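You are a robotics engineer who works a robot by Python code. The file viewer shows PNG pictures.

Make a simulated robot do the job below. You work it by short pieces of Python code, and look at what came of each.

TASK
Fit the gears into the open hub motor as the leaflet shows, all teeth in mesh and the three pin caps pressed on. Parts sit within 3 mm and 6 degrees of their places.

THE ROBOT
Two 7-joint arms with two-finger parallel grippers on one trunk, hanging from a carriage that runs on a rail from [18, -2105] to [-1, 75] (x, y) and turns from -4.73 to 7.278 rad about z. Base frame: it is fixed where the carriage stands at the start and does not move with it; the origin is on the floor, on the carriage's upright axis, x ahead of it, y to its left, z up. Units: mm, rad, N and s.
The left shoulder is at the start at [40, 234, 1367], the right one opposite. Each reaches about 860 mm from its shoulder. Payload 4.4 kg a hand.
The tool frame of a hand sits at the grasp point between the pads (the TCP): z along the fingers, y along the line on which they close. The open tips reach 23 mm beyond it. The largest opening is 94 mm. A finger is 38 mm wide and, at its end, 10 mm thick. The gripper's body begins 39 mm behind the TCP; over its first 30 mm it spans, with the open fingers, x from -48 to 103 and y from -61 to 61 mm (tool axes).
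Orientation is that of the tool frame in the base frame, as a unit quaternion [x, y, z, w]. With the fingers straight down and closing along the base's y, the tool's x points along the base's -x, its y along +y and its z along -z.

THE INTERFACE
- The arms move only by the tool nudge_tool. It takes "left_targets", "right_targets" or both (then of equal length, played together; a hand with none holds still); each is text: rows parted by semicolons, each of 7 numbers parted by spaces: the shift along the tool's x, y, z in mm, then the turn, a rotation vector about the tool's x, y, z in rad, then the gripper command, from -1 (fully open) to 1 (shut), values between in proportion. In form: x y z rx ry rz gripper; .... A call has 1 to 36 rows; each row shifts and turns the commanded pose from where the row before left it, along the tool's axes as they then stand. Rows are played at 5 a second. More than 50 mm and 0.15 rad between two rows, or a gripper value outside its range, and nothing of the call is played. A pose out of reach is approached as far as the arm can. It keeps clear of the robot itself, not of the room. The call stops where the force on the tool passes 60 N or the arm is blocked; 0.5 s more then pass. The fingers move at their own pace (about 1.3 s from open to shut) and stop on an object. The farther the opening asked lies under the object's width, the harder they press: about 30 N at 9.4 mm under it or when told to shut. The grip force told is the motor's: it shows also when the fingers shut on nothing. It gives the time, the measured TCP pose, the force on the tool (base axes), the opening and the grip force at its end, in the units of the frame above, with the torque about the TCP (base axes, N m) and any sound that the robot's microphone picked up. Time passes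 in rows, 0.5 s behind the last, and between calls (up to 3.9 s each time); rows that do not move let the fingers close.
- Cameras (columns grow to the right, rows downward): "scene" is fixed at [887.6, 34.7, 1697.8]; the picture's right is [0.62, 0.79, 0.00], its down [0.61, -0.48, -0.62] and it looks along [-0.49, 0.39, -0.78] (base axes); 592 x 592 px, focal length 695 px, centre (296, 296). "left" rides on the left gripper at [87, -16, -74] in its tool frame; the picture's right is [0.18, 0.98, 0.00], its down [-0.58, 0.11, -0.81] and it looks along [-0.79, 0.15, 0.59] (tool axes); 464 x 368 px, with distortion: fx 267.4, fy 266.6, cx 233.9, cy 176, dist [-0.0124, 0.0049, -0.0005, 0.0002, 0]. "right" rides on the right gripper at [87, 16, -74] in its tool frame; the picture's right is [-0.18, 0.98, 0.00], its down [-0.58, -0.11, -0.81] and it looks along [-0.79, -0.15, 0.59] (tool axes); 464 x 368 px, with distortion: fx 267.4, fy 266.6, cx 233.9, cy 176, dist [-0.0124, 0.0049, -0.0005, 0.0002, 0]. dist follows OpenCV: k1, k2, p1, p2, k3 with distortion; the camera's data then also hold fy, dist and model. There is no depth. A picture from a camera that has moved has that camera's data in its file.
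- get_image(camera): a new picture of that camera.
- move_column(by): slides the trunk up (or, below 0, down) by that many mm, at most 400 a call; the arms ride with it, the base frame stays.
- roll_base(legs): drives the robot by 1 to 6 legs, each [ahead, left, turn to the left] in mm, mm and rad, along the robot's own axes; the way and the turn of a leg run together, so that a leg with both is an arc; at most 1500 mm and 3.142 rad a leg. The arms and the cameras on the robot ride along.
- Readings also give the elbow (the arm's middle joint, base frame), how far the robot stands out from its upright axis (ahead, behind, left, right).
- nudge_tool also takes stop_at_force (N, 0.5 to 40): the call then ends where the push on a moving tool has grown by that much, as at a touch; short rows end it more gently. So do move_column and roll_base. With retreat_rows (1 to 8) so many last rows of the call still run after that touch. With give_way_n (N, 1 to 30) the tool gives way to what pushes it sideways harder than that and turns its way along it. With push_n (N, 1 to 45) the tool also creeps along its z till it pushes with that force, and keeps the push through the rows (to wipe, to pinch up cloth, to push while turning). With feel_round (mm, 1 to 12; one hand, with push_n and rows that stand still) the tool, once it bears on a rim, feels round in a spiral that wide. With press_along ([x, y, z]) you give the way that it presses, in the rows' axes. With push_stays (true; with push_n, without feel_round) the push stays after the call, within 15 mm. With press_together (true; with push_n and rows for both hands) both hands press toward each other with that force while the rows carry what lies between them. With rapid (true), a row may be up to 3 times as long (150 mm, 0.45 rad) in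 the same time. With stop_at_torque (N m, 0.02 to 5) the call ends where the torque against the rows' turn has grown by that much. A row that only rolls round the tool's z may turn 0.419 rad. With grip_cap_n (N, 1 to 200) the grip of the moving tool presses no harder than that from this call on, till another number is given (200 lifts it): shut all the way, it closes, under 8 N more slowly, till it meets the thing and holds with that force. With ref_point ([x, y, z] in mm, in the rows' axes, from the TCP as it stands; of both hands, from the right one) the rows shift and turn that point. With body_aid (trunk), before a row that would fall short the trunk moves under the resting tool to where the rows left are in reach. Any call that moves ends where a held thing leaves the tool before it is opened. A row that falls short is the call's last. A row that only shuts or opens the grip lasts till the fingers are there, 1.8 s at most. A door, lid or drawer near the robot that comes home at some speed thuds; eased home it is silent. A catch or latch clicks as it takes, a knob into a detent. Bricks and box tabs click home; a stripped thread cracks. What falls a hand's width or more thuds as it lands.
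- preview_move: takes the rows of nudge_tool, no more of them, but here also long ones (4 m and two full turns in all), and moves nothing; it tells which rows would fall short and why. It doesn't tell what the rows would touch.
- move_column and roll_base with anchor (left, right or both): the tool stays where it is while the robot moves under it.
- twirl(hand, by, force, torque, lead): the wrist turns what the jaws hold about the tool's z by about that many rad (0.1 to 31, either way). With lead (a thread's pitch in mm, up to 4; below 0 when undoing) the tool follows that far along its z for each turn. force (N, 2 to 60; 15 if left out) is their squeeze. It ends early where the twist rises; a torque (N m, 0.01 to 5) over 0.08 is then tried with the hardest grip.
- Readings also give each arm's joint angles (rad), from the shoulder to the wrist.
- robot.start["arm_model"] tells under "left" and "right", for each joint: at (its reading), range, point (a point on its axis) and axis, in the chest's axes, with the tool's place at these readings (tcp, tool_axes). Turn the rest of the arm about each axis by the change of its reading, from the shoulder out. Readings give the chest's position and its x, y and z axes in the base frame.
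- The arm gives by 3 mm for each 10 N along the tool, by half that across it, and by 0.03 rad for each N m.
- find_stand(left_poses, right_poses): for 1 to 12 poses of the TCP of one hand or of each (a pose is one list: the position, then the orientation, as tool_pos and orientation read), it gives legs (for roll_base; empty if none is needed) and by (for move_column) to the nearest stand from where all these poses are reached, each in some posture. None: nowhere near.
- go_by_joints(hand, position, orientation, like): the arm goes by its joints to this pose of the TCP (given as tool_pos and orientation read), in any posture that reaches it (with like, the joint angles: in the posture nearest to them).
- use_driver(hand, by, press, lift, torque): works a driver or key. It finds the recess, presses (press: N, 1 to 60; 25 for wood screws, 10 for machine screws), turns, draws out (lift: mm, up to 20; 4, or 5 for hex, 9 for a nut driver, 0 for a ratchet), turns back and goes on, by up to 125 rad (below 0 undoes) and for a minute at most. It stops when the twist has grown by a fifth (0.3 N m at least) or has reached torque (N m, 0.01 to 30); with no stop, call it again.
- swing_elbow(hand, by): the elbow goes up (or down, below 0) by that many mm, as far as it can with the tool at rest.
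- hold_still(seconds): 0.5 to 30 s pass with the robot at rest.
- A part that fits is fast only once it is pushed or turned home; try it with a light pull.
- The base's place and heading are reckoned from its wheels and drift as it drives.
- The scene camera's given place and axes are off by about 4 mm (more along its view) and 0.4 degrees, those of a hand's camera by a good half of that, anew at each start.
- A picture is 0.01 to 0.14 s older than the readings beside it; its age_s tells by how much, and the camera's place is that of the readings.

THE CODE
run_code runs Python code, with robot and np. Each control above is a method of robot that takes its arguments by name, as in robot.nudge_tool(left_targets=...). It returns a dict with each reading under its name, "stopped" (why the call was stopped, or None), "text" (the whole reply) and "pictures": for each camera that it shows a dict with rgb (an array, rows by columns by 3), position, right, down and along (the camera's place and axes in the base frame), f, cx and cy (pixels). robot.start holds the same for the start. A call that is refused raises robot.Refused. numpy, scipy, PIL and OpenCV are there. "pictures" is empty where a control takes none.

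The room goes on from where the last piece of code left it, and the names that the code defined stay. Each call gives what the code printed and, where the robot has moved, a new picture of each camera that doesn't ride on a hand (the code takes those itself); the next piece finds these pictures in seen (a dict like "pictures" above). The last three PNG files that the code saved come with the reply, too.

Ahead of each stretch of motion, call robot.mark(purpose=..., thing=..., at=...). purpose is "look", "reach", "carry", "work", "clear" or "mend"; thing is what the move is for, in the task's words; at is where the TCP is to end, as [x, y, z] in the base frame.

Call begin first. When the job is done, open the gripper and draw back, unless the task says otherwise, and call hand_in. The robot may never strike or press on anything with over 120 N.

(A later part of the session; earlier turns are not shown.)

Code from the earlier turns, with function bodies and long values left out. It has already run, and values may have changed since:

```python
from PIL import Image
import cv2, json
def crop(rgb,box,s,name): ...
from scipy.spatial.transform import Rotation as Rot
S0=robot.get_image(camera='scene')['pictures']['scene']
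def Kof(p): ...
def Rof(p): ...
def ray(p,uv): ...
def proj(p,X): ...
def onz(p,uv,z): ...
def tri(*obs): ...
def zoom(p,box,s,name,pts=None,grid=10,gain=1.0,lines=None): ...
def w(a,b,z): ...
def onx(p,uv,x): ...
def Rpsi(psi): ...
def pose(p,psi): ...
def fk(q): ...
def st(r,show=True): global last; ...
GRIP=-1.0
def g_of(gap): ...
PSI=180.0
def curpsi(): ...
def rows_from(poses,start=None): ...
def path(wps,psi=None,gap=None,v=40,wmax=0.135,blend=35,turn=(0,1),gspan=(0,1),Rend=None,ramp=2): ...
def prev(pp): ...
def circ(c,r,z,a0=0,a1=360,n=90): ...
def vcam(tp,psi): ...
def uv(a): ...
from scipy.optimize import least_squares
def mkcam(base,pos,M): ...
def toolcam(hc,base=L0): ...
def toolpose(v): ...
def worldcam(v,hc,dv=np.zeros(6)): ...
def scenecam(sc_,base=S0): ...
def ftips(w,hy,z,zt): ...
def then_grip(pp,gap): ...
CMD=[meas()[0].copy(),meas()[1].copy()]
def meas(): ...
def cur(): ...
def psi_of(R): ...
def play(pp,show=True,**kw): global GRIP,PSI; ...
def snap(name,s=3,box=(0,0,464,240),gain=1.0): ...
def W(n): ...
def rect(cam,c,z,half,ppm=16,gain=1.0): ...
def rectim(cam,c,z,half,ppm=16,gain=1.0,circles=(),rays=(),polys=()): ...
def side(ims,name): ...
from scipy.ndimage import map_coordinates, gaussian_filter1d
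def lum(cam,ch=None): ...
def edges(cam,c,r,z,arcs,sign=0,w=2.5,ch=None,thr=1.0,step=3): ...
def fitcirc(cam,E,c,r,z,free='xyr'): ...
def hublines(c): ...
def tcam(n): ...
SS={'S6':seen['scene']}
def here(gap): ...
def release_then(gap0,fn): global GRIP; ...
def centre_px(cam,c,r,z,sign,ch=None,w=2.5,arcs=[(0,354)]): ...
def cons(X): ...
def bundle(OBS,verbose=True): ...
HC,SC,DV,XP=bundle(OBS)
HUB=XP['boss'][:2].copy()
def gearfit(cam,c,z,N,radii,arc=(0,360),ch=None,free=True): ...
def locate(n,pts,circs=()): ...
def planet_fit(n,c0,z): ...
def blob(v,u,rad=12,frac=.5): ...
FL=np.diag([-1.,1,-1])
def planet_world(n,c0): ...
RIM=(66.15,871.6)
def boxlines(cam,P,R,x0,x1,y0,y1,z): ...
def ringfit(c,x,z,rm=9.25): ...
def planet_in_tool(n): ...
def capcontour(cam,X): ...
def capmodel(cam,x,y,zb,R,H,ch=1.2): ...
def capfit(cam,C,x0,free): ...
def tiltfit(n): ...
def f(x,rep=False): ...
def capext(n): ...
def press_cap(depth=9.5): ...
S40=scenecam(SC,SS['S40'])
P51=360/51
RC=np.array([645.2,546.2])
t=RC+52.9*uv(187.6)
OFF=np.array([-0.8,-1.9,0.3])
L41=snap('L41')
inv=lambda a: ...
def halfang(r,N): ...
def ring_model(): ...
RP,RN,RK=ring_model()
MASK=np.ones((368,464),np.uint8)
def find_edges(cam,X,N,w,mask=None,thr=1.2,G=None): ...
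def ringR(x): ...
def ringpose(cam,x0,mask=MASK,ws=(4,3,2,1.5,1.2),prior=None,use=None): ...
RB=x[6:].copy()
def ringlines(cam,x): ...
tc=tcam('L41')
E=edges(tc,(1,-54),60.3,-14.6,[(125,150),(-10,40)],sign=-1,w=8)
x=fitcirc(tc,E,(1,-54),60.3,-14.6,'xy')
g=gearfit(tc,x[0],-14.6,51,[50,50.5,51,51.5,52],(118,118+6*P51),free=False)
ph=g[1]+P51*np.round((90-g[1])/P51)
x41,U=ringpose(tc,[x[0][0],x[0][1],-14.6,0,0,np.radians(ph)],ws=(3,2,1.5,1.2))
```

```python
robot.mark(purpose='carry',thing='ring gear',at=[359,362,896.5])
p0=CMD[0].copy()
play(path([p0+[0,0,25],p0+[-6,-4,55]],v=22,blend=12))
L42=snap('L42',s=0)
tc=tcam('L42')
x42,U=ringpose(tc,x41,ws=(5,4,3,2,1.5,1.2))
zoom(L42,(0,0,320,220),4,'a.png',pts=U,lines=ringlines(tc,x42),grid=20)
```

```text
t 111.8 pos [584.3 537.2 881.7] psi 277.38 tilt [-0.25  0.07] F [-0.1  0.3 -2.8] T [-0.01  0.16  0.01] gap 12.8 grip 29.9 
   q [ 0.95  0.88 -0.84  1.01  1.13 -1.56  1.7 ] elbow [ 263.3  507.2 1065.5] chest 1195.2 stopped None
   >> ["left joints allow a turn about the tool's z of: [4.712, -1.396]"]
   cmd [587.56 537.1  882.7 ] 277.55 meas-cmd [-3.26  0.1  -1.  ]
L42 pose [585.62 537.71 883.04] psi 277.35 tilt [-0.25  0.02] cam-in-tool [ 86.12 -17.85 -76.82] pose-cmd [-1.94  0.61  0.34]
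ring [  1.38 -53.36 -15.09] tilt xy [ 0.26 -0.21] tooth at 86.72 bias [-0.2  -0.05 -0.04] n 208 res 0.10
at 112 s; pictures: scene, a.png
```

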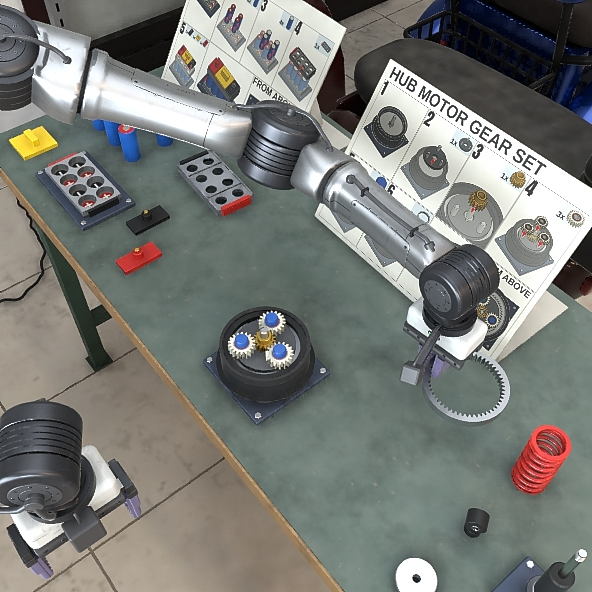

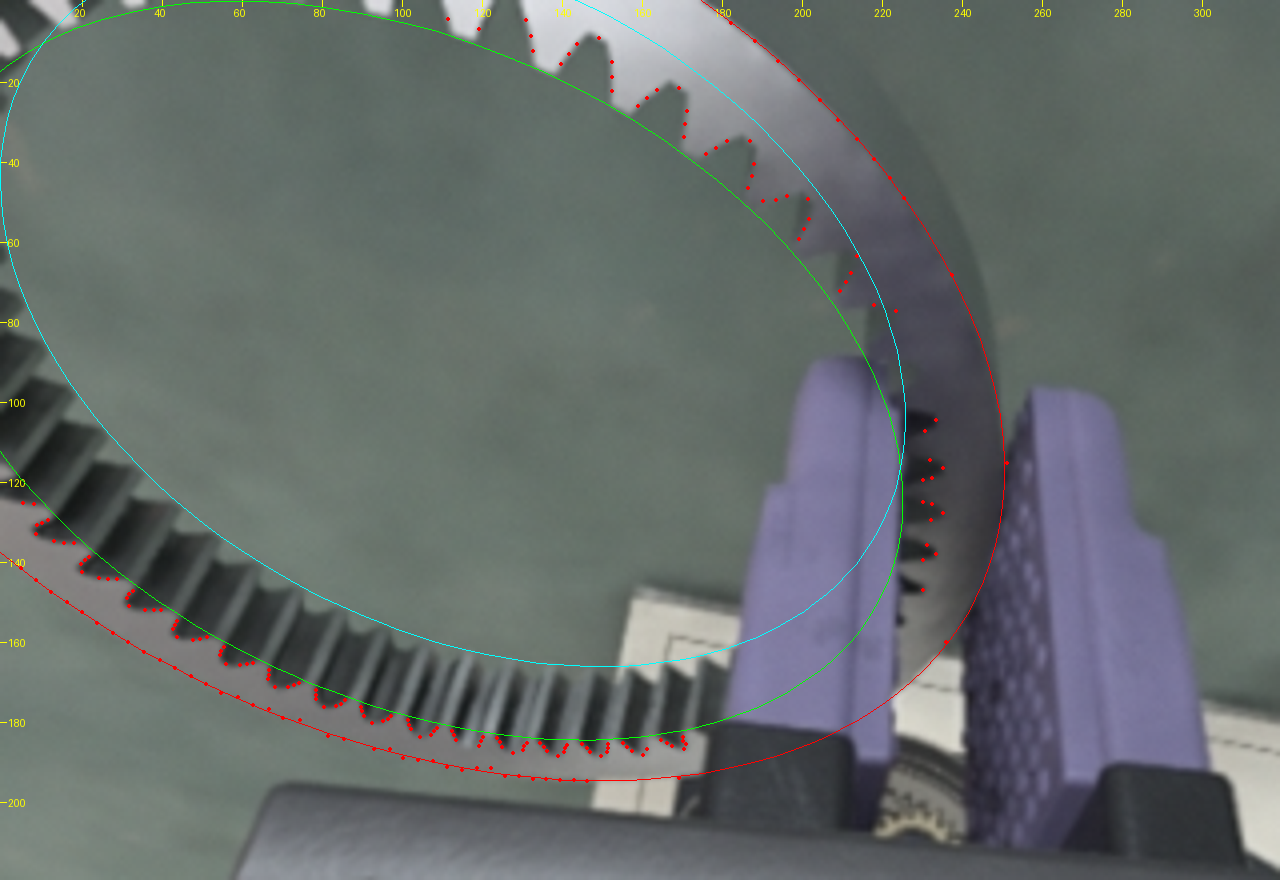

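```python
psi=271.0;Rend=[0.0085,0,0];Rt=Rpsi(psi)@Rot.from_rotvec(Rend).as_matrix()
ring_t=FL@x42[:3];tp=np.r_[HUB,886.5+14]-Rt@ring_t;print(tp)
OFF=np.array([-0.7,0.4,-0.8]);p0=CMD[0].copy()
pp=path([[560,515,950],np.r_[tp[:2]+[3,2],958]-OFF,tp-OFF],psi=psi,v=36,blend=24,Rend=Rend)
prev(pp);print(np.array([p[0] for p in pp[0]])[-5:]);play(pp)
L43=snap('L43')
SS['S43']=robot.get_image(camera='scene')['pictures']['scene'];S43=scenecam(SC,SS['S43'])
x43,U=ringpose(tcam('L43'),x42,ws=(1.5,1.2,1.2))
zoom(S43,(210,285,320,390),9,'a.png',grid=5)
```

```text
[358.86 361.59 915.13]
12 rows; every row is in reach
[[419.48 406.96 956.26]
 [391.29 385.28 957.52]
 [364.78 364.95 950.44]
 [360.39 361.75 927.75]
 [359.56 361.19 915.93]]
t 114.8 pos [358.6 361.3 916.8] psi 270.97 tilt [ 0.73 -0.07] F [-0.2 -0.7 -2.8] T [-0.01  0.11  0.  ] gap 12.8 grip 30.1 
   q [ 0.54  1.3  -0.81  2.25  1.23 -1.52  2.45] elbow [ 122.4  588.2 1102.6] chest 1196.1 stopped None
   >> ["left joints allow a turn about the tool's z of: [5.411, -0.524]"]
   cmd [359.56 361.19 915.93] 271.00 meas-cmd [-0.96  0.11  0.87]
L43 pose [358.91 362.04 917.43] psi 271.01 tilt [ 0.72 -0.05] cam-in-tool [ 85.48 -16.01 -75.17] pose-cmd [-0.66  0.84  1.5 ]
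ring [  1.38 -53.38 -15.32] tilt xy [ 0.42 -0.21] tooth at 86.66 bias [-0.15 -0.06 -0.03] n 220 res 0.10
at 115 s; pictures: scene, L43.png, a.png
```

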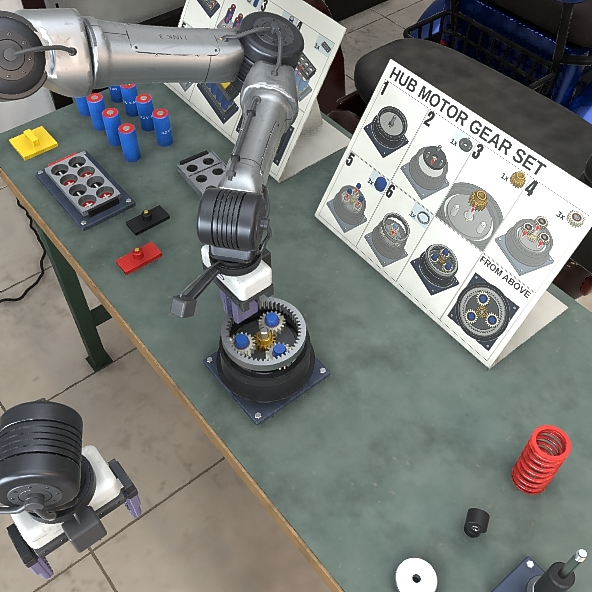

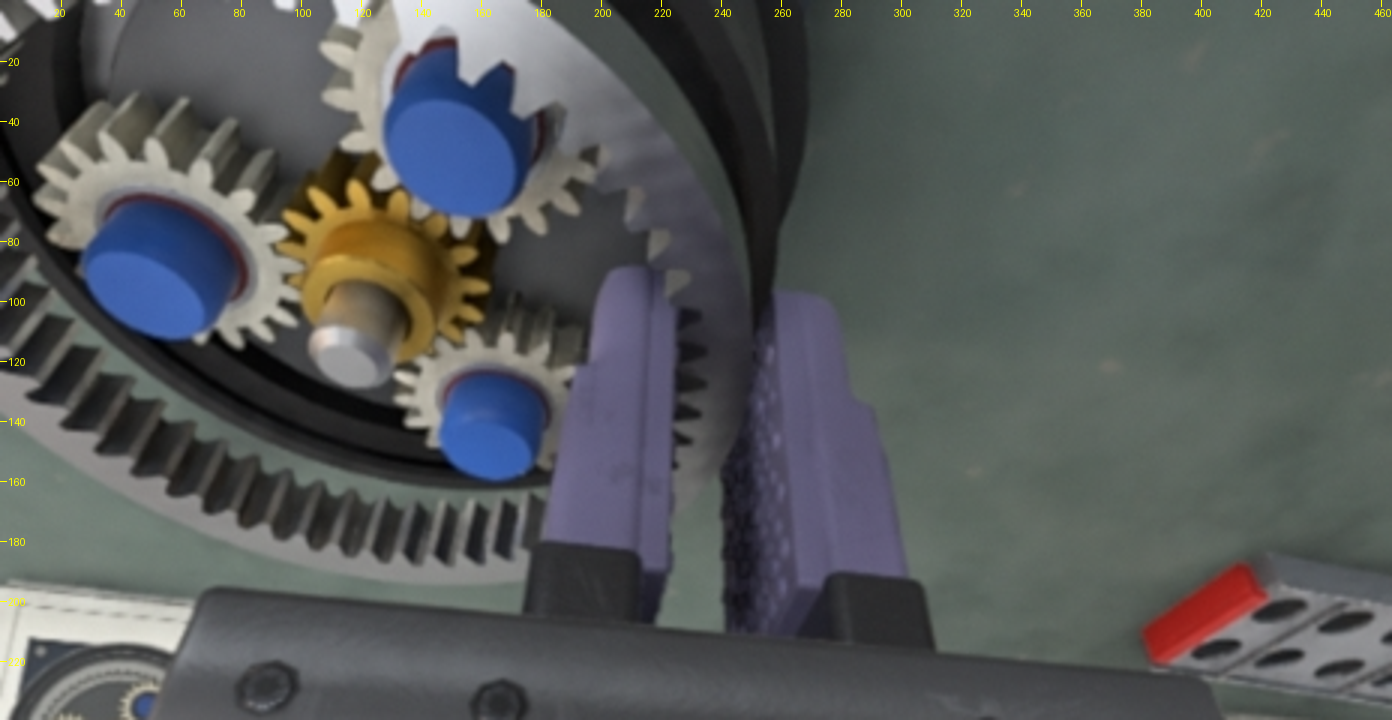

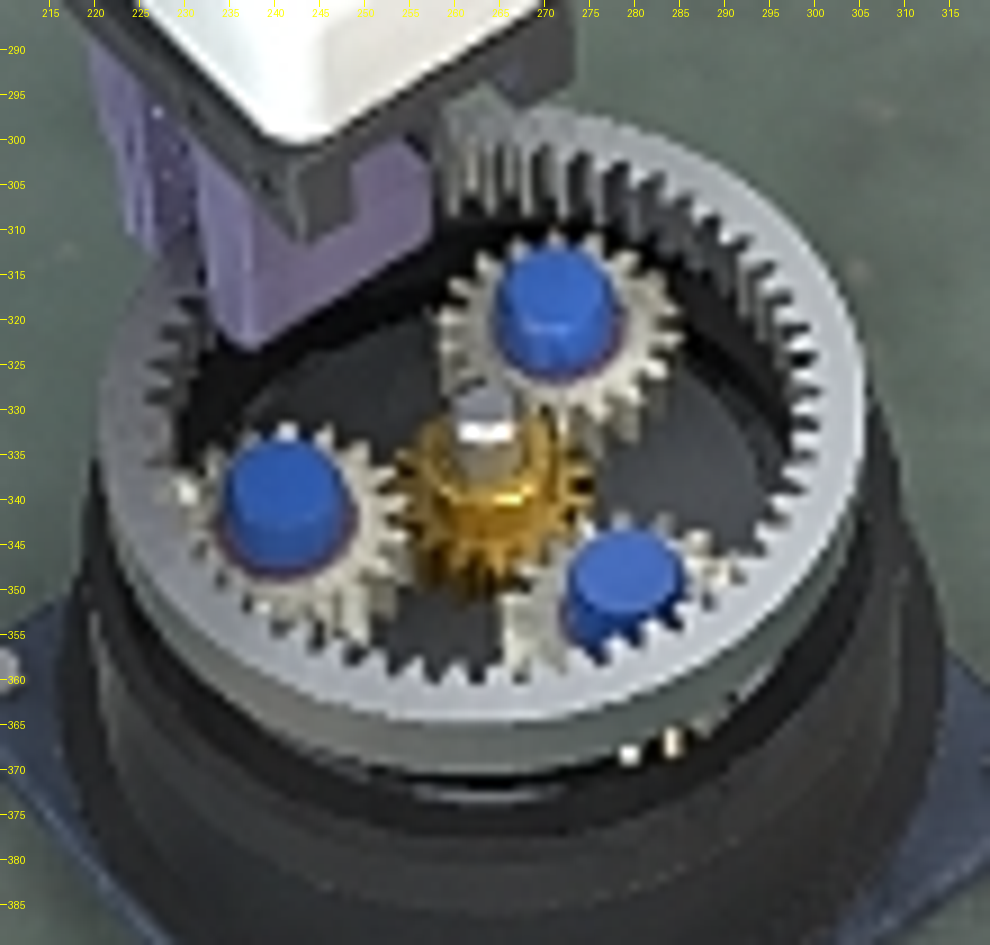

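```python
c=W('L43')
o=centre_px(c,HUB,4.5,901.74,-1,arcs=[(-20,150)],w=4);print(o)
E=edges(c,HUB,*RIM,[(22,100)],sign=1,w=3.5);print('rim',fitcirc(c,E,HUB,*RIM,'xy'))
c=locate('L43',[(XP['shaft'],o[0])],[(E,HUB,*RIM)])
def gear_model(N):
    P_,Nn=[],[]
    for k in range(N):
        a=k*2*np.pi/N
        for s in(-1,1):
            for r in(N-.6,N+.4,N+1.3):
                q=lambda r:r*np.array([np.cos(a+s*halfang(r,N)),np.sin(a+s*halfang(r,N)),0])
                tg=q(r+.1)-q(r-.1);tg/=np.linalg.norm(tg);P_.append(q(r));Nn.append(-np.array([tg[1],-tg[0],0])*s)
        e=np.r_[uv(np.degrees(a)),0];P_.append((N+2)*e);Nn.append(e)
        e=np.r_[uv(np.degrees(a)+180/N),0];P_.append((N-2.5)*e);Nn.append(e)
    return np.array(P_),np.array(Nn)
def gearpose(cam,x0,z,N,arc):
    GP,GN=gear_model(N);x=np.r_[x0,0.]
    Rz=lambda a:Rot.from_rotvec([0,0,np.radians(a)]).as_matrix()
    an=(np.degrees(np.arctan2(GP[:,1],GP[:,0]))+x0[2]-arc[0])%360;k=an<arc[1]-arc[0];GP,GN=GP[k],GN[k]
    for w in(3,2,1.5,1.2):
        idx,U,NN,Wt=find_edges(cam,GP@Rz(x[2]).T+np.r_[x[:2],z],GN@Rz(x[2]).T,w,thr=3)
        f=lambda x:np.r_[((proj(cam,(GP[idx]+GN[idx]*x[3])@Rz(x[2]).T+np.r_[x[:2],z])-U)*NN).sum(1)*Wt,x[3]]
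        s=least_squares(f,x,loss='soft_l1',f_scale=.25);x=s.x
    return x,U,np.median(np.abs(s.fun)).round(2)
UU=[];GX={}
for k,th,arc in(('P0',4.3,(120,345)),('P1',124.3,(225,410)),('P2',244.3,(-45,170))):
    x,U,e=gearpose(c,[*(HUB+33*uv(th)),th+1],879.4,18,arc);UU.append(U);GX[k]=x
    d=x[:2]-HUB;th_=np.degrees(np.arctan2(d[1],d[0]))%360
    print(k,x,len(U),e,'r %.2f theta %.2f gamma %.2f'%(np.linalg.norm(d),th_,(th_+(x[2]-th_)*18/51)%120))
print('mean',np.mean([GX[k][:2] for k in GX],0))
xs,U,e=gearpose(c,[*HUB,15],879.6,15,(130,370));UU.append(U);print('sun',xs,e)
def ring_world(c,x):
    M=c['R']@FL;R=M@ringR(x);p=c['P']+M@x[:3];print('ring top centre',p,'bottom',p-14*R[:,2],'normal tilt',np.degrees(R[:2,2]),'gap at %.2f'%((np.degrees(np.arctan2(R[1,0],R[0,0]))+P51/2)%P51));return p,R
ring_world(c,x43)
zoom(c,(0,0,230,180),6,'a.png',pts=np.concatenate(UU+[E]),grid=20,lines=[proj(c,circ(HUB,4.5,901.74))])
Es=edges(S43,HUB,60.3,902,[(-135,125)],sign=-1);print('scene ring',fitcirc(S43,Es,HUB,60.3,902.3))
```

```text
(array([116.28, 119.65]), array([412.51, 363.9 ,   5.7 , 901.74]), 0.152, 29)
rim (array([413.16, 365.66,  66.15, 871.6 ]), 0.05, 27)
 res [[-0.17, 1.87]]
 circ 66.15 27 0.01 0.07
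L43 dv [ 0.11  0.18 -1.25] [-0.1   0.07  0.  ] true [359.02 362.21 916.18] true-cmd [-0.55  1.02  0.25]
P0 [445.01 366.6    3.94  -0.16] 86 0.14 r 32.80 theta 4.71 gamma 4.44
P1 [394.26 391.89 124.51  -0.08] 67 0.14 r 33.30 theta 122.84 gamma 3.43
P2 [398.16 334.58 243.67  -0.16] 78 0.14 r 32.57 theta 244.24 gamma 4.04
mean [412.47 364.36]
sun [412.45 364.14  16.14  -0.14] 0.12
ring top centre [412.53 364.5  901.46] bottom [412.59 364.51 887.46] normal tilt [-0.23 -0.05] gap at 4.73
scene ring (array([411.68, 363.3 ,  60.09, 902.3 ]), 0.107, 84)
at 115 s; pictures: a.png
```

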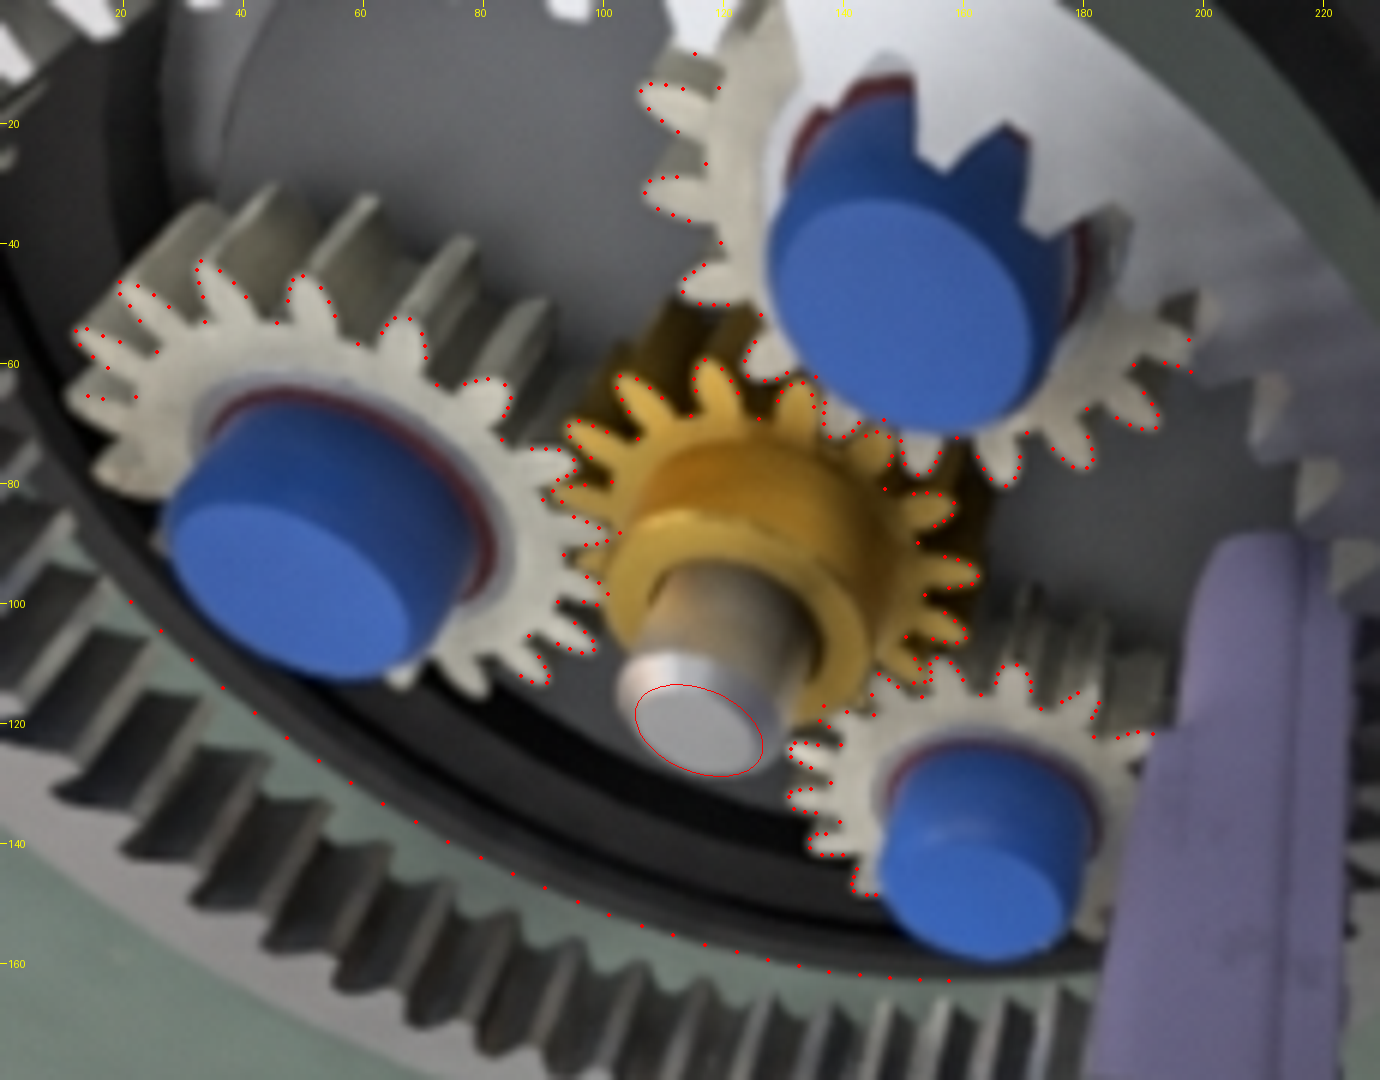

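```python
rt=np.array([0.618,0.786])
Eo=edges(S40,HUB,*RIM,[(45,240)],sign=1);a=fitcirc(S40,Eo,HUB,*RIM);print('rim in scene',a,(a[0][:2]-HUB)@rt)
for S_ in(S40,S43):
    cs=[]
    for k in GX:
        u=proj(S_,np.r_[GX[k][:2],885])[0];B=lum(S_,(-.7,-.3,1));Y,X=np.mgrid[int(u[1])-11:int(u[1])+12,int(u[0])-11:int(u[0])+12];w=np.clip((B[Y,X]-15)/45,0,1)
        cs.append(onz(S_,((w*X).sum()/w.sum(),(w*Y).sum()/w.sum()),885)[:2])
    print('caps',np.array(cs),(np.mean(cs,0)-HUB)@rt)
an=(np.degrees(np.arctan2(RP[:,1],RP[:,0]))+184.7)%360
xs_,U=ringpose(S43,[412,363.6,901.8,0,0,np.radians(184.7)],mask=None,ws=(1.2,1,1),prior=lambda x:[(x[2]-901.8)*3,x[3]*500,(x[4]+.004)*500],use=(an<115)|(an>240));print((xs_[:2]-HUB)@rt)
G=lum(S43)
for v in(328,330,332): print(v,G[v,217:225].round(),G[v,301:310].round())
print(proj(S43,[np.r_[HUB-60.3*rt,901.8],np.r_[HUB+60.3*rt,901.8],np.r_[HUB,901.8]]))
```

```text
rim in scene (array([412.75, 363.77,  66.02, 871.6 ]), 0.072, 65) 0.15673023303958838
caps [[445.25 365.81]
 [393.63 390.56]
 [398.15 333.6 ]] -0.44269498233924015
caps [[443.26 366.62]
 [393.81 390.8 ]
 [397.87 333.99]] -0.49368831724944895
ring [411.34 363.51 901.8 ] tilt xy [-0.03 -0.24] tooth at 184.82 bias [-0.09  0.3  -0.05] n 334 res 0.10
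-0.9152806771046164
328 [ 94.  92.  92.  90. 107. 102. 110. 109.] [155. 192. 189. 191. 216.  45. 103. 100.  95.]
330 [ 92.  93.  92.  90. 109. 106. 111. 108.] [199. 193. 191. 192. 218.  88.  44. 110. 102.]
332 [ 92.  91.  91.  88. 115. 111. 103. 110.] [184. 193. 191. 193. 226.  50.  48.  78. 110.]
[[221.06 329.24]
 [306.37 329.62]
 [263.74 329.43]]
at 115 s; pictures: none, as the robot has not moved
```

```python
robot.mark(purpose='work',thing='ring gear',at=[359,362.5,896.5])
ring_t=FL@x43[:3]+[0,0,14];R0c=CMD[1];cen=CMD[0]+R0c@ring_t+[0.25,0.55,0]
R1=Rot.from_rotvec(np.radians([0,0.15,-0.75])).as_matrix()@R0c;p0=cen-R1@ring_t
poses=[(p0-[0,0,d],R1,GRIP) for d in (2,4.5,6.5,8,9.5,11,13,15,16.5,18,19.5,21,22.5,24)]
play((poses,270.25),stop_at_force=7)
L44=snap('L44')
SS['S44']=robot.get_image(camera='scene')['pictures']['scene'];S44=scenecam(SC,SS['S44'])
x44,U=ringpose(tcam('L44'),x43,ws=(3,2,1.5,1.2));ring_world(W('L44'),x44)
zoom(S44,(210,285,320,390),9,'a.png',grid=5)
```

```text
t 118.1 pos [359.4 362.5 896.9] psi 270.16 tilt [0.24 0.08] F [-1.   0.6 -3. ] T [0.01 0.11 0.01] gap 12.8 grip 30.2 
   q [ 0.51  1.28 -0.83  2.22  1.19 -1.49  2.42] elbow [ 121.5  585.5 1092.7] chest 1196.0 stopped stopped in row 14 (left hand): the force on the tool changed by as much as was asked; the commanded pose now lies on the row's line, as far along as the tool got
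   >> ["left joints allow a turn about the tool's z of: [5.411, -0.524]", "stopped in row 14 (left hand): the force on the tool changed by as much as was asked; the commanded pose now lies on the row's line, as far along as the tool got"]
   cmd [359.86 362.45 892.07] 270.25 meas-cmd [-0.46  0.05  4.83]
L44 pose [359.49 363.27 897.17] psi 270.15 tilt [0.19 0.03] cam-in-tool [ 85.24 -15.48 -74.66] pose-cmd [-0.38  0.83  5.1 ]
ring [  1.31 -53.36 -15.17] tilt xy [ 0.38 -0.15] tooth at 86.68 bias [-0.12 -0.04 -0.04] n 216 res 0.10
ring top centre [412.89 364.73 882.18] bottom [412.85 364.78 868.18] normal tilt [ 0.19 -0.19] gap at 3.89
at 118 s; pictures: scene, L44.png, a.png
```

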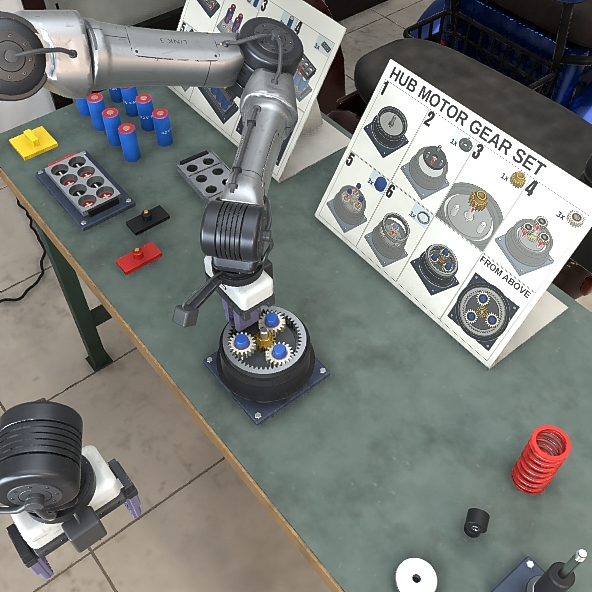

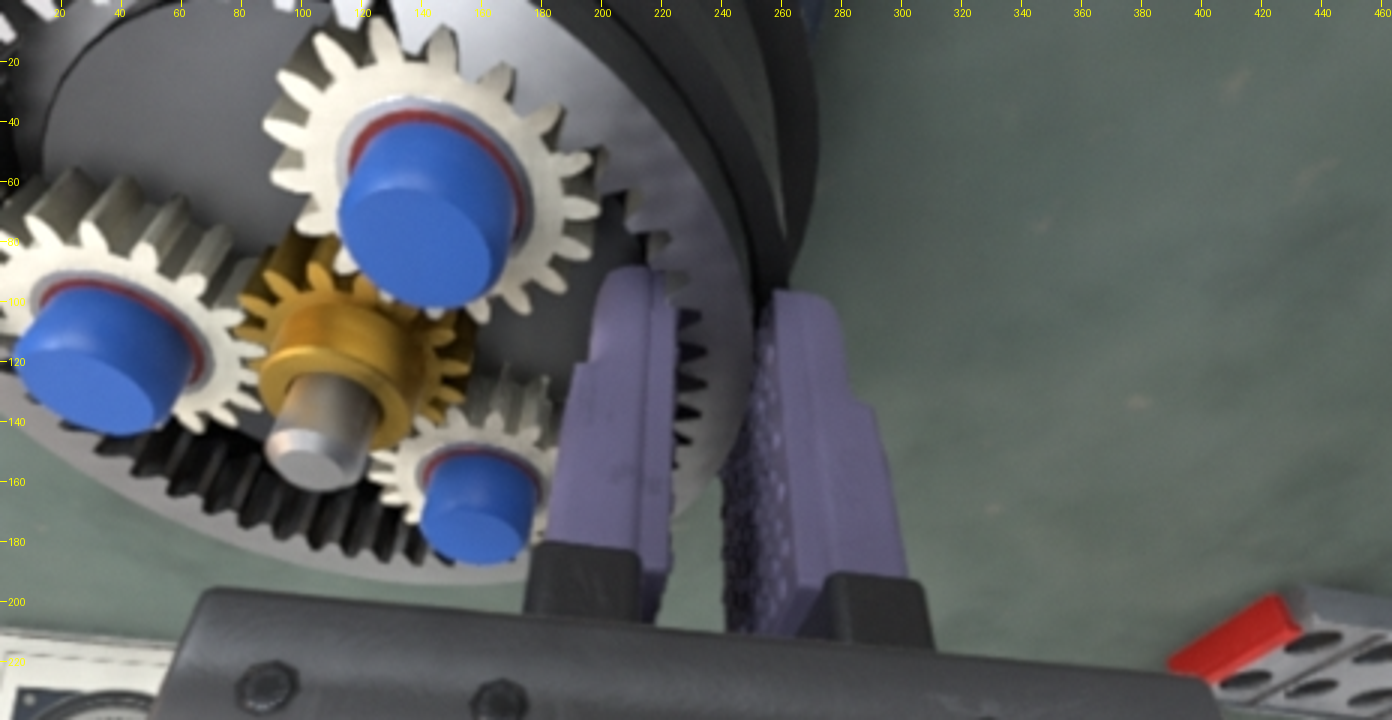

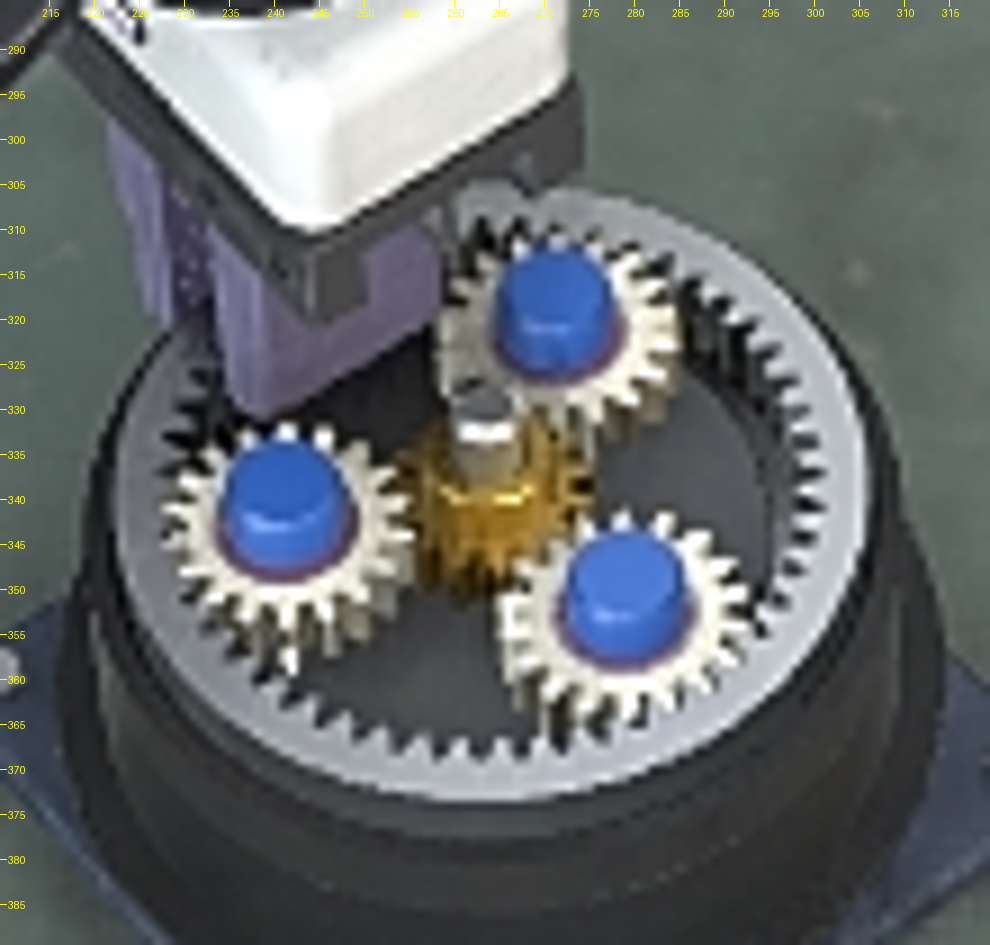

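```python
CMD[0]=np.array([359.4,362.9,897.0]);p0=CMD[0].copy();R1=CMD[1];k=np.array([-0.11,-0.03,-1])
play(([(p0+k*d,R1,GRIP) for d in (1.5,3,4.5,6,7)],PSI),stop_at_force=25)
L45=snap('L45',s=0)
x45,U=ringpose(tcam('L45'),x44,ws=(2,1.5,1.2));ring_world(W('L45'),x45)
```

```text
t 119.3 pos [359.4 362.3 896.8] psi 270.08 tilt [ 0.73 -0.08] F [-1.1 -1.1 15.5] T [0.04 0.15 0.07] gap 12.8 grip 30.2 
   q [ 0.51  1.28 -0.83  2.23  1.18 -1.49  2.43] elbow [ 120.6  588.1 1095. ] chest 1196.9 stopped None
   >> ["left joints allow a turn about the tool's z of: [5.411, -0.524]"]
   cmd [358.63 362.69 890.  ] 270.25 meas-cmd [ 0.77 -0.39  6.8 ]
L45 pose [359.07 363.43 896.68] psi 270.14 tilt [ 0.65 -0.03] cam-in-tool [ 84.72 -14.92 -73.6 ] pose-cmd [0.44 0.74 6.68]
ring [  1.36 -53.38 -15.44] tilt xy [ 0.65 -0.16] tooth at 86.70 bias [-0.14 -0.04 -0.03] n 218 res 0.11
ring top centre [412.62 364.92 881.85] bottom [412.62 364.95 867.85] normal tilt [-0.01 -0.12] gap at 3.90
at 119 s; pictures: scene
```

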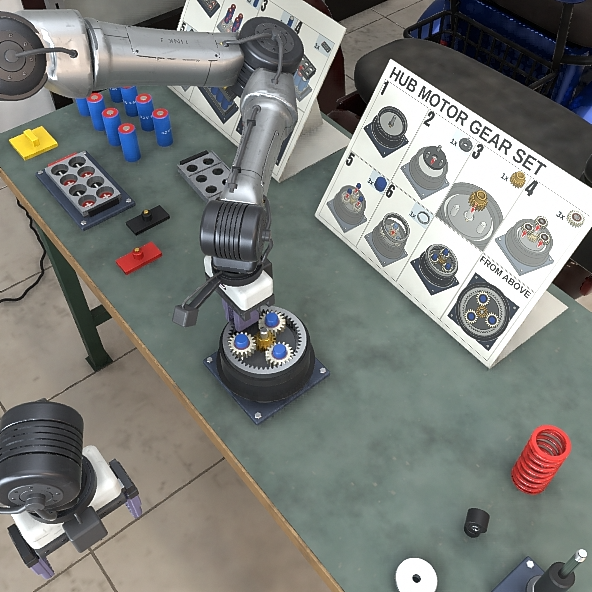

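```python
robot.mark(purpose='clear',thing='ring gear',at=[362,342,1010])
play(([(p0+k*3.5,R1,GRIP),(p0+k*.3,R1,GRIP),(p0+k*.3,R1,g_of(18.5))],PSI))
p1=CMD[0].copy()
pp=path([p1+[0,0,55],[362,342,1010]],gap=94,gspan=(0.35,1),v=18,blend=20)
play(then_grip(pp,94))
L46=snap('L46')
SS['S46']=robot.get_image(camera='scene')['pictures']['scene'];S46=scenecam(SC,SS['S46'])
xf,U=ringpose(S46,[*HUB,881.7,0,0,np.radians(183.9)],mask=None,ws=(1.2,1,1),prior=lambda x:[(x[2]-881.7)*.3,x[3]*20,x[4]*20])
side([rectim(S46,HUB,880.5,70,5),rectim(W('L46'),HUB,880.5,70,5)],'a.png')
```

```text
t 120.4 pos [359.5 362.3 896.9] psi 270.16 tilt [ 0.73 -0.08] F [ 0.4  1.3 -0.2] T [ 0.02 -0.05 -0.01] gap 18.7 grip 0.0 
   q [ 0.51  1.28 -0.82  2.22  1.18 -1.49  2.43] elbow [ 120.6  588.1 1095. ] chest 1196.7 stopped None
   >> ["left joints allow a turn about the tool's z of: [5.411, -0.524]"]
   cmd [359.37 362.89 896.7 ] 270.25 meas-cmd [ 0.13 -0.59  0.2 ]
t 122.6 pos [ 361.8  340.5 1010.6] psi 270.32 tilt [ 0.32 -0.16] F [ 0.4 -0.3 -0.2] T [0.01 0.   0.02] gap 94.1 grip 0.0 
   q [ 0.73  1.25 -0.7   2.33  1.43 -1.77  2.52] elbow [ 148.4  582.6 1111.4] chest 1195.8 stopped None
   >> ["left joints allow a turn about the tool's z of: [5.411, -0.524]"]
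   cmd [ 362.  342. 1010.] 270.25 meas-cmd [-0.2 -1.5  0.6]
L46 pose [ 361.76  341.83 1010.64] psi 270.24 tilt [ 0.38 -0.08] cam-in-tool [ 84.49 -14.74 -73.88] pose-cmd [-0.24 -0.17  0.64]
ring [412.5  363.59 881.36] tilt xy [-0.18 -0.21] tooth at 184.14 bias [-0.1   0.15 -0.08] n 506 res 0.10
at 123 s; pictures: scene, L46.png, a.png
```

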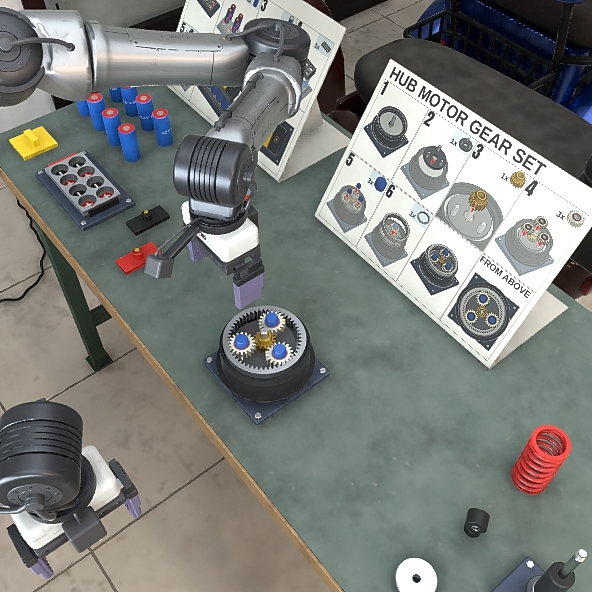

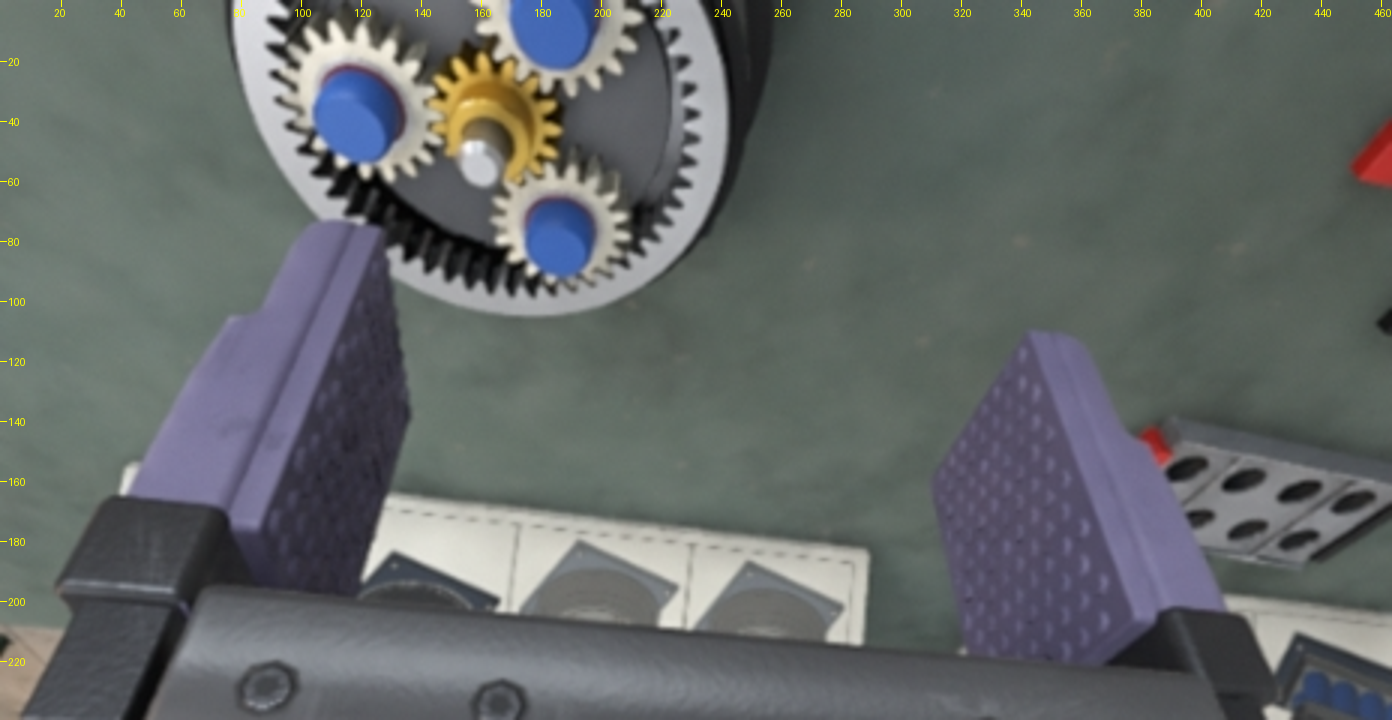

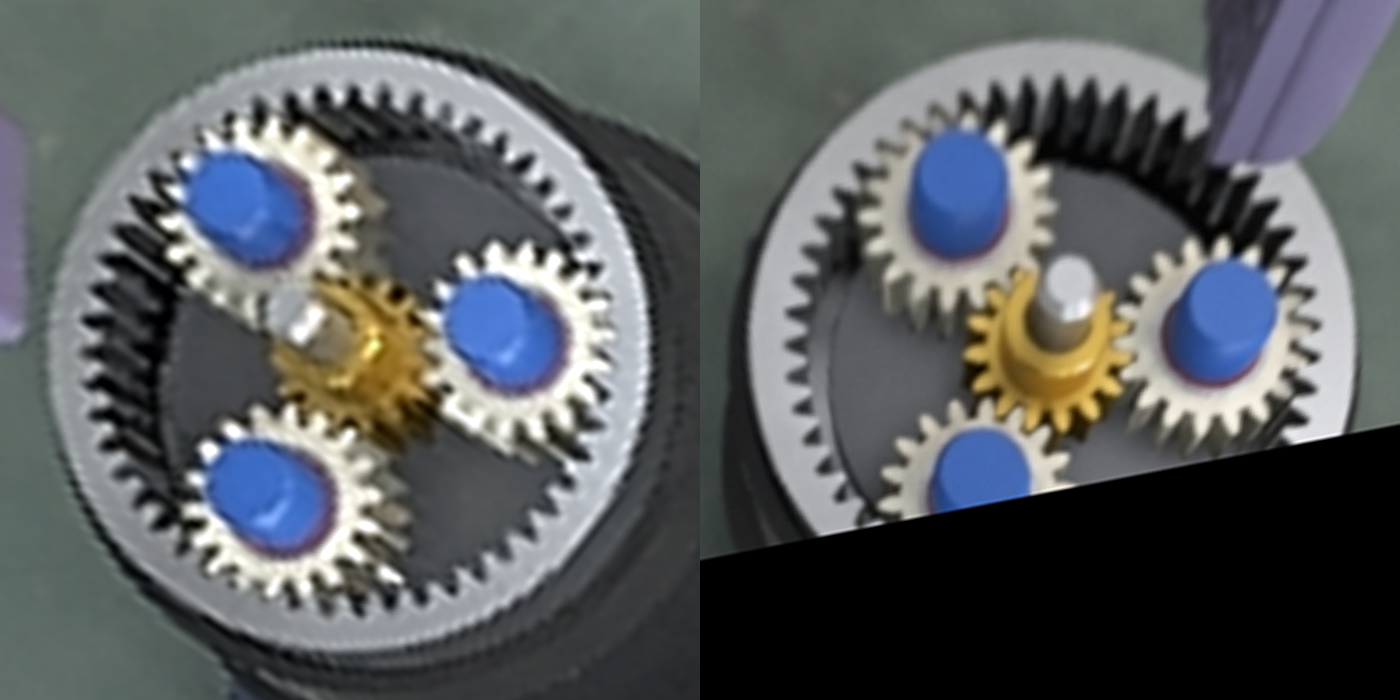

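```python
c=W('L46')
for k in GX:
    tops=[]
    for cam in(S46,W('L44')):
        E=edges(cam,GX[k][:2],8.2,890.5,[(0,354)],sign=-1,ch=(-.3,-.3,1),step=6,w=2.5);x=fitcirc(cam,E,GX[k][:2],8.2,890.5)[0];tops.append((cam,proj(cam,[x[0],x[1],890.5])[0]))
    print(k,'planet',GX[k][:2],'cap top',tri(*tops))
side([Image.fromarray(S0['rgb']),Image.fromarray(SS['S46']['rgb'])],'a.png')
```

```text
P0 planet [445.01 366.6 ] cap top (array([444.6 , 365.84, 891.84]), [0.05, 0.05])
P1 planet [394.26 391.89] cap top (array([394.24, 390.7 , 892.62]), [0.08, 0.08])
P2 planet [398.16 334.58] cap top (array([398.06, 334.  , 892.84]), [0.12, 0.12])
at 123 s; pictures: a.png
```

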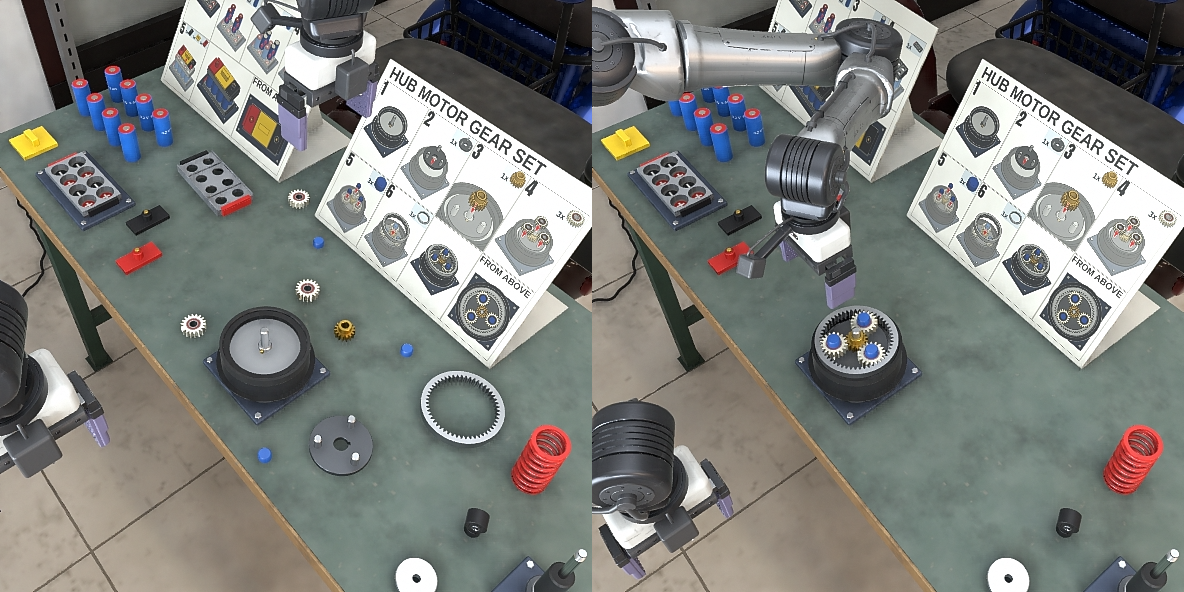

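Request:
hand_in()

```text
Handed in.
```

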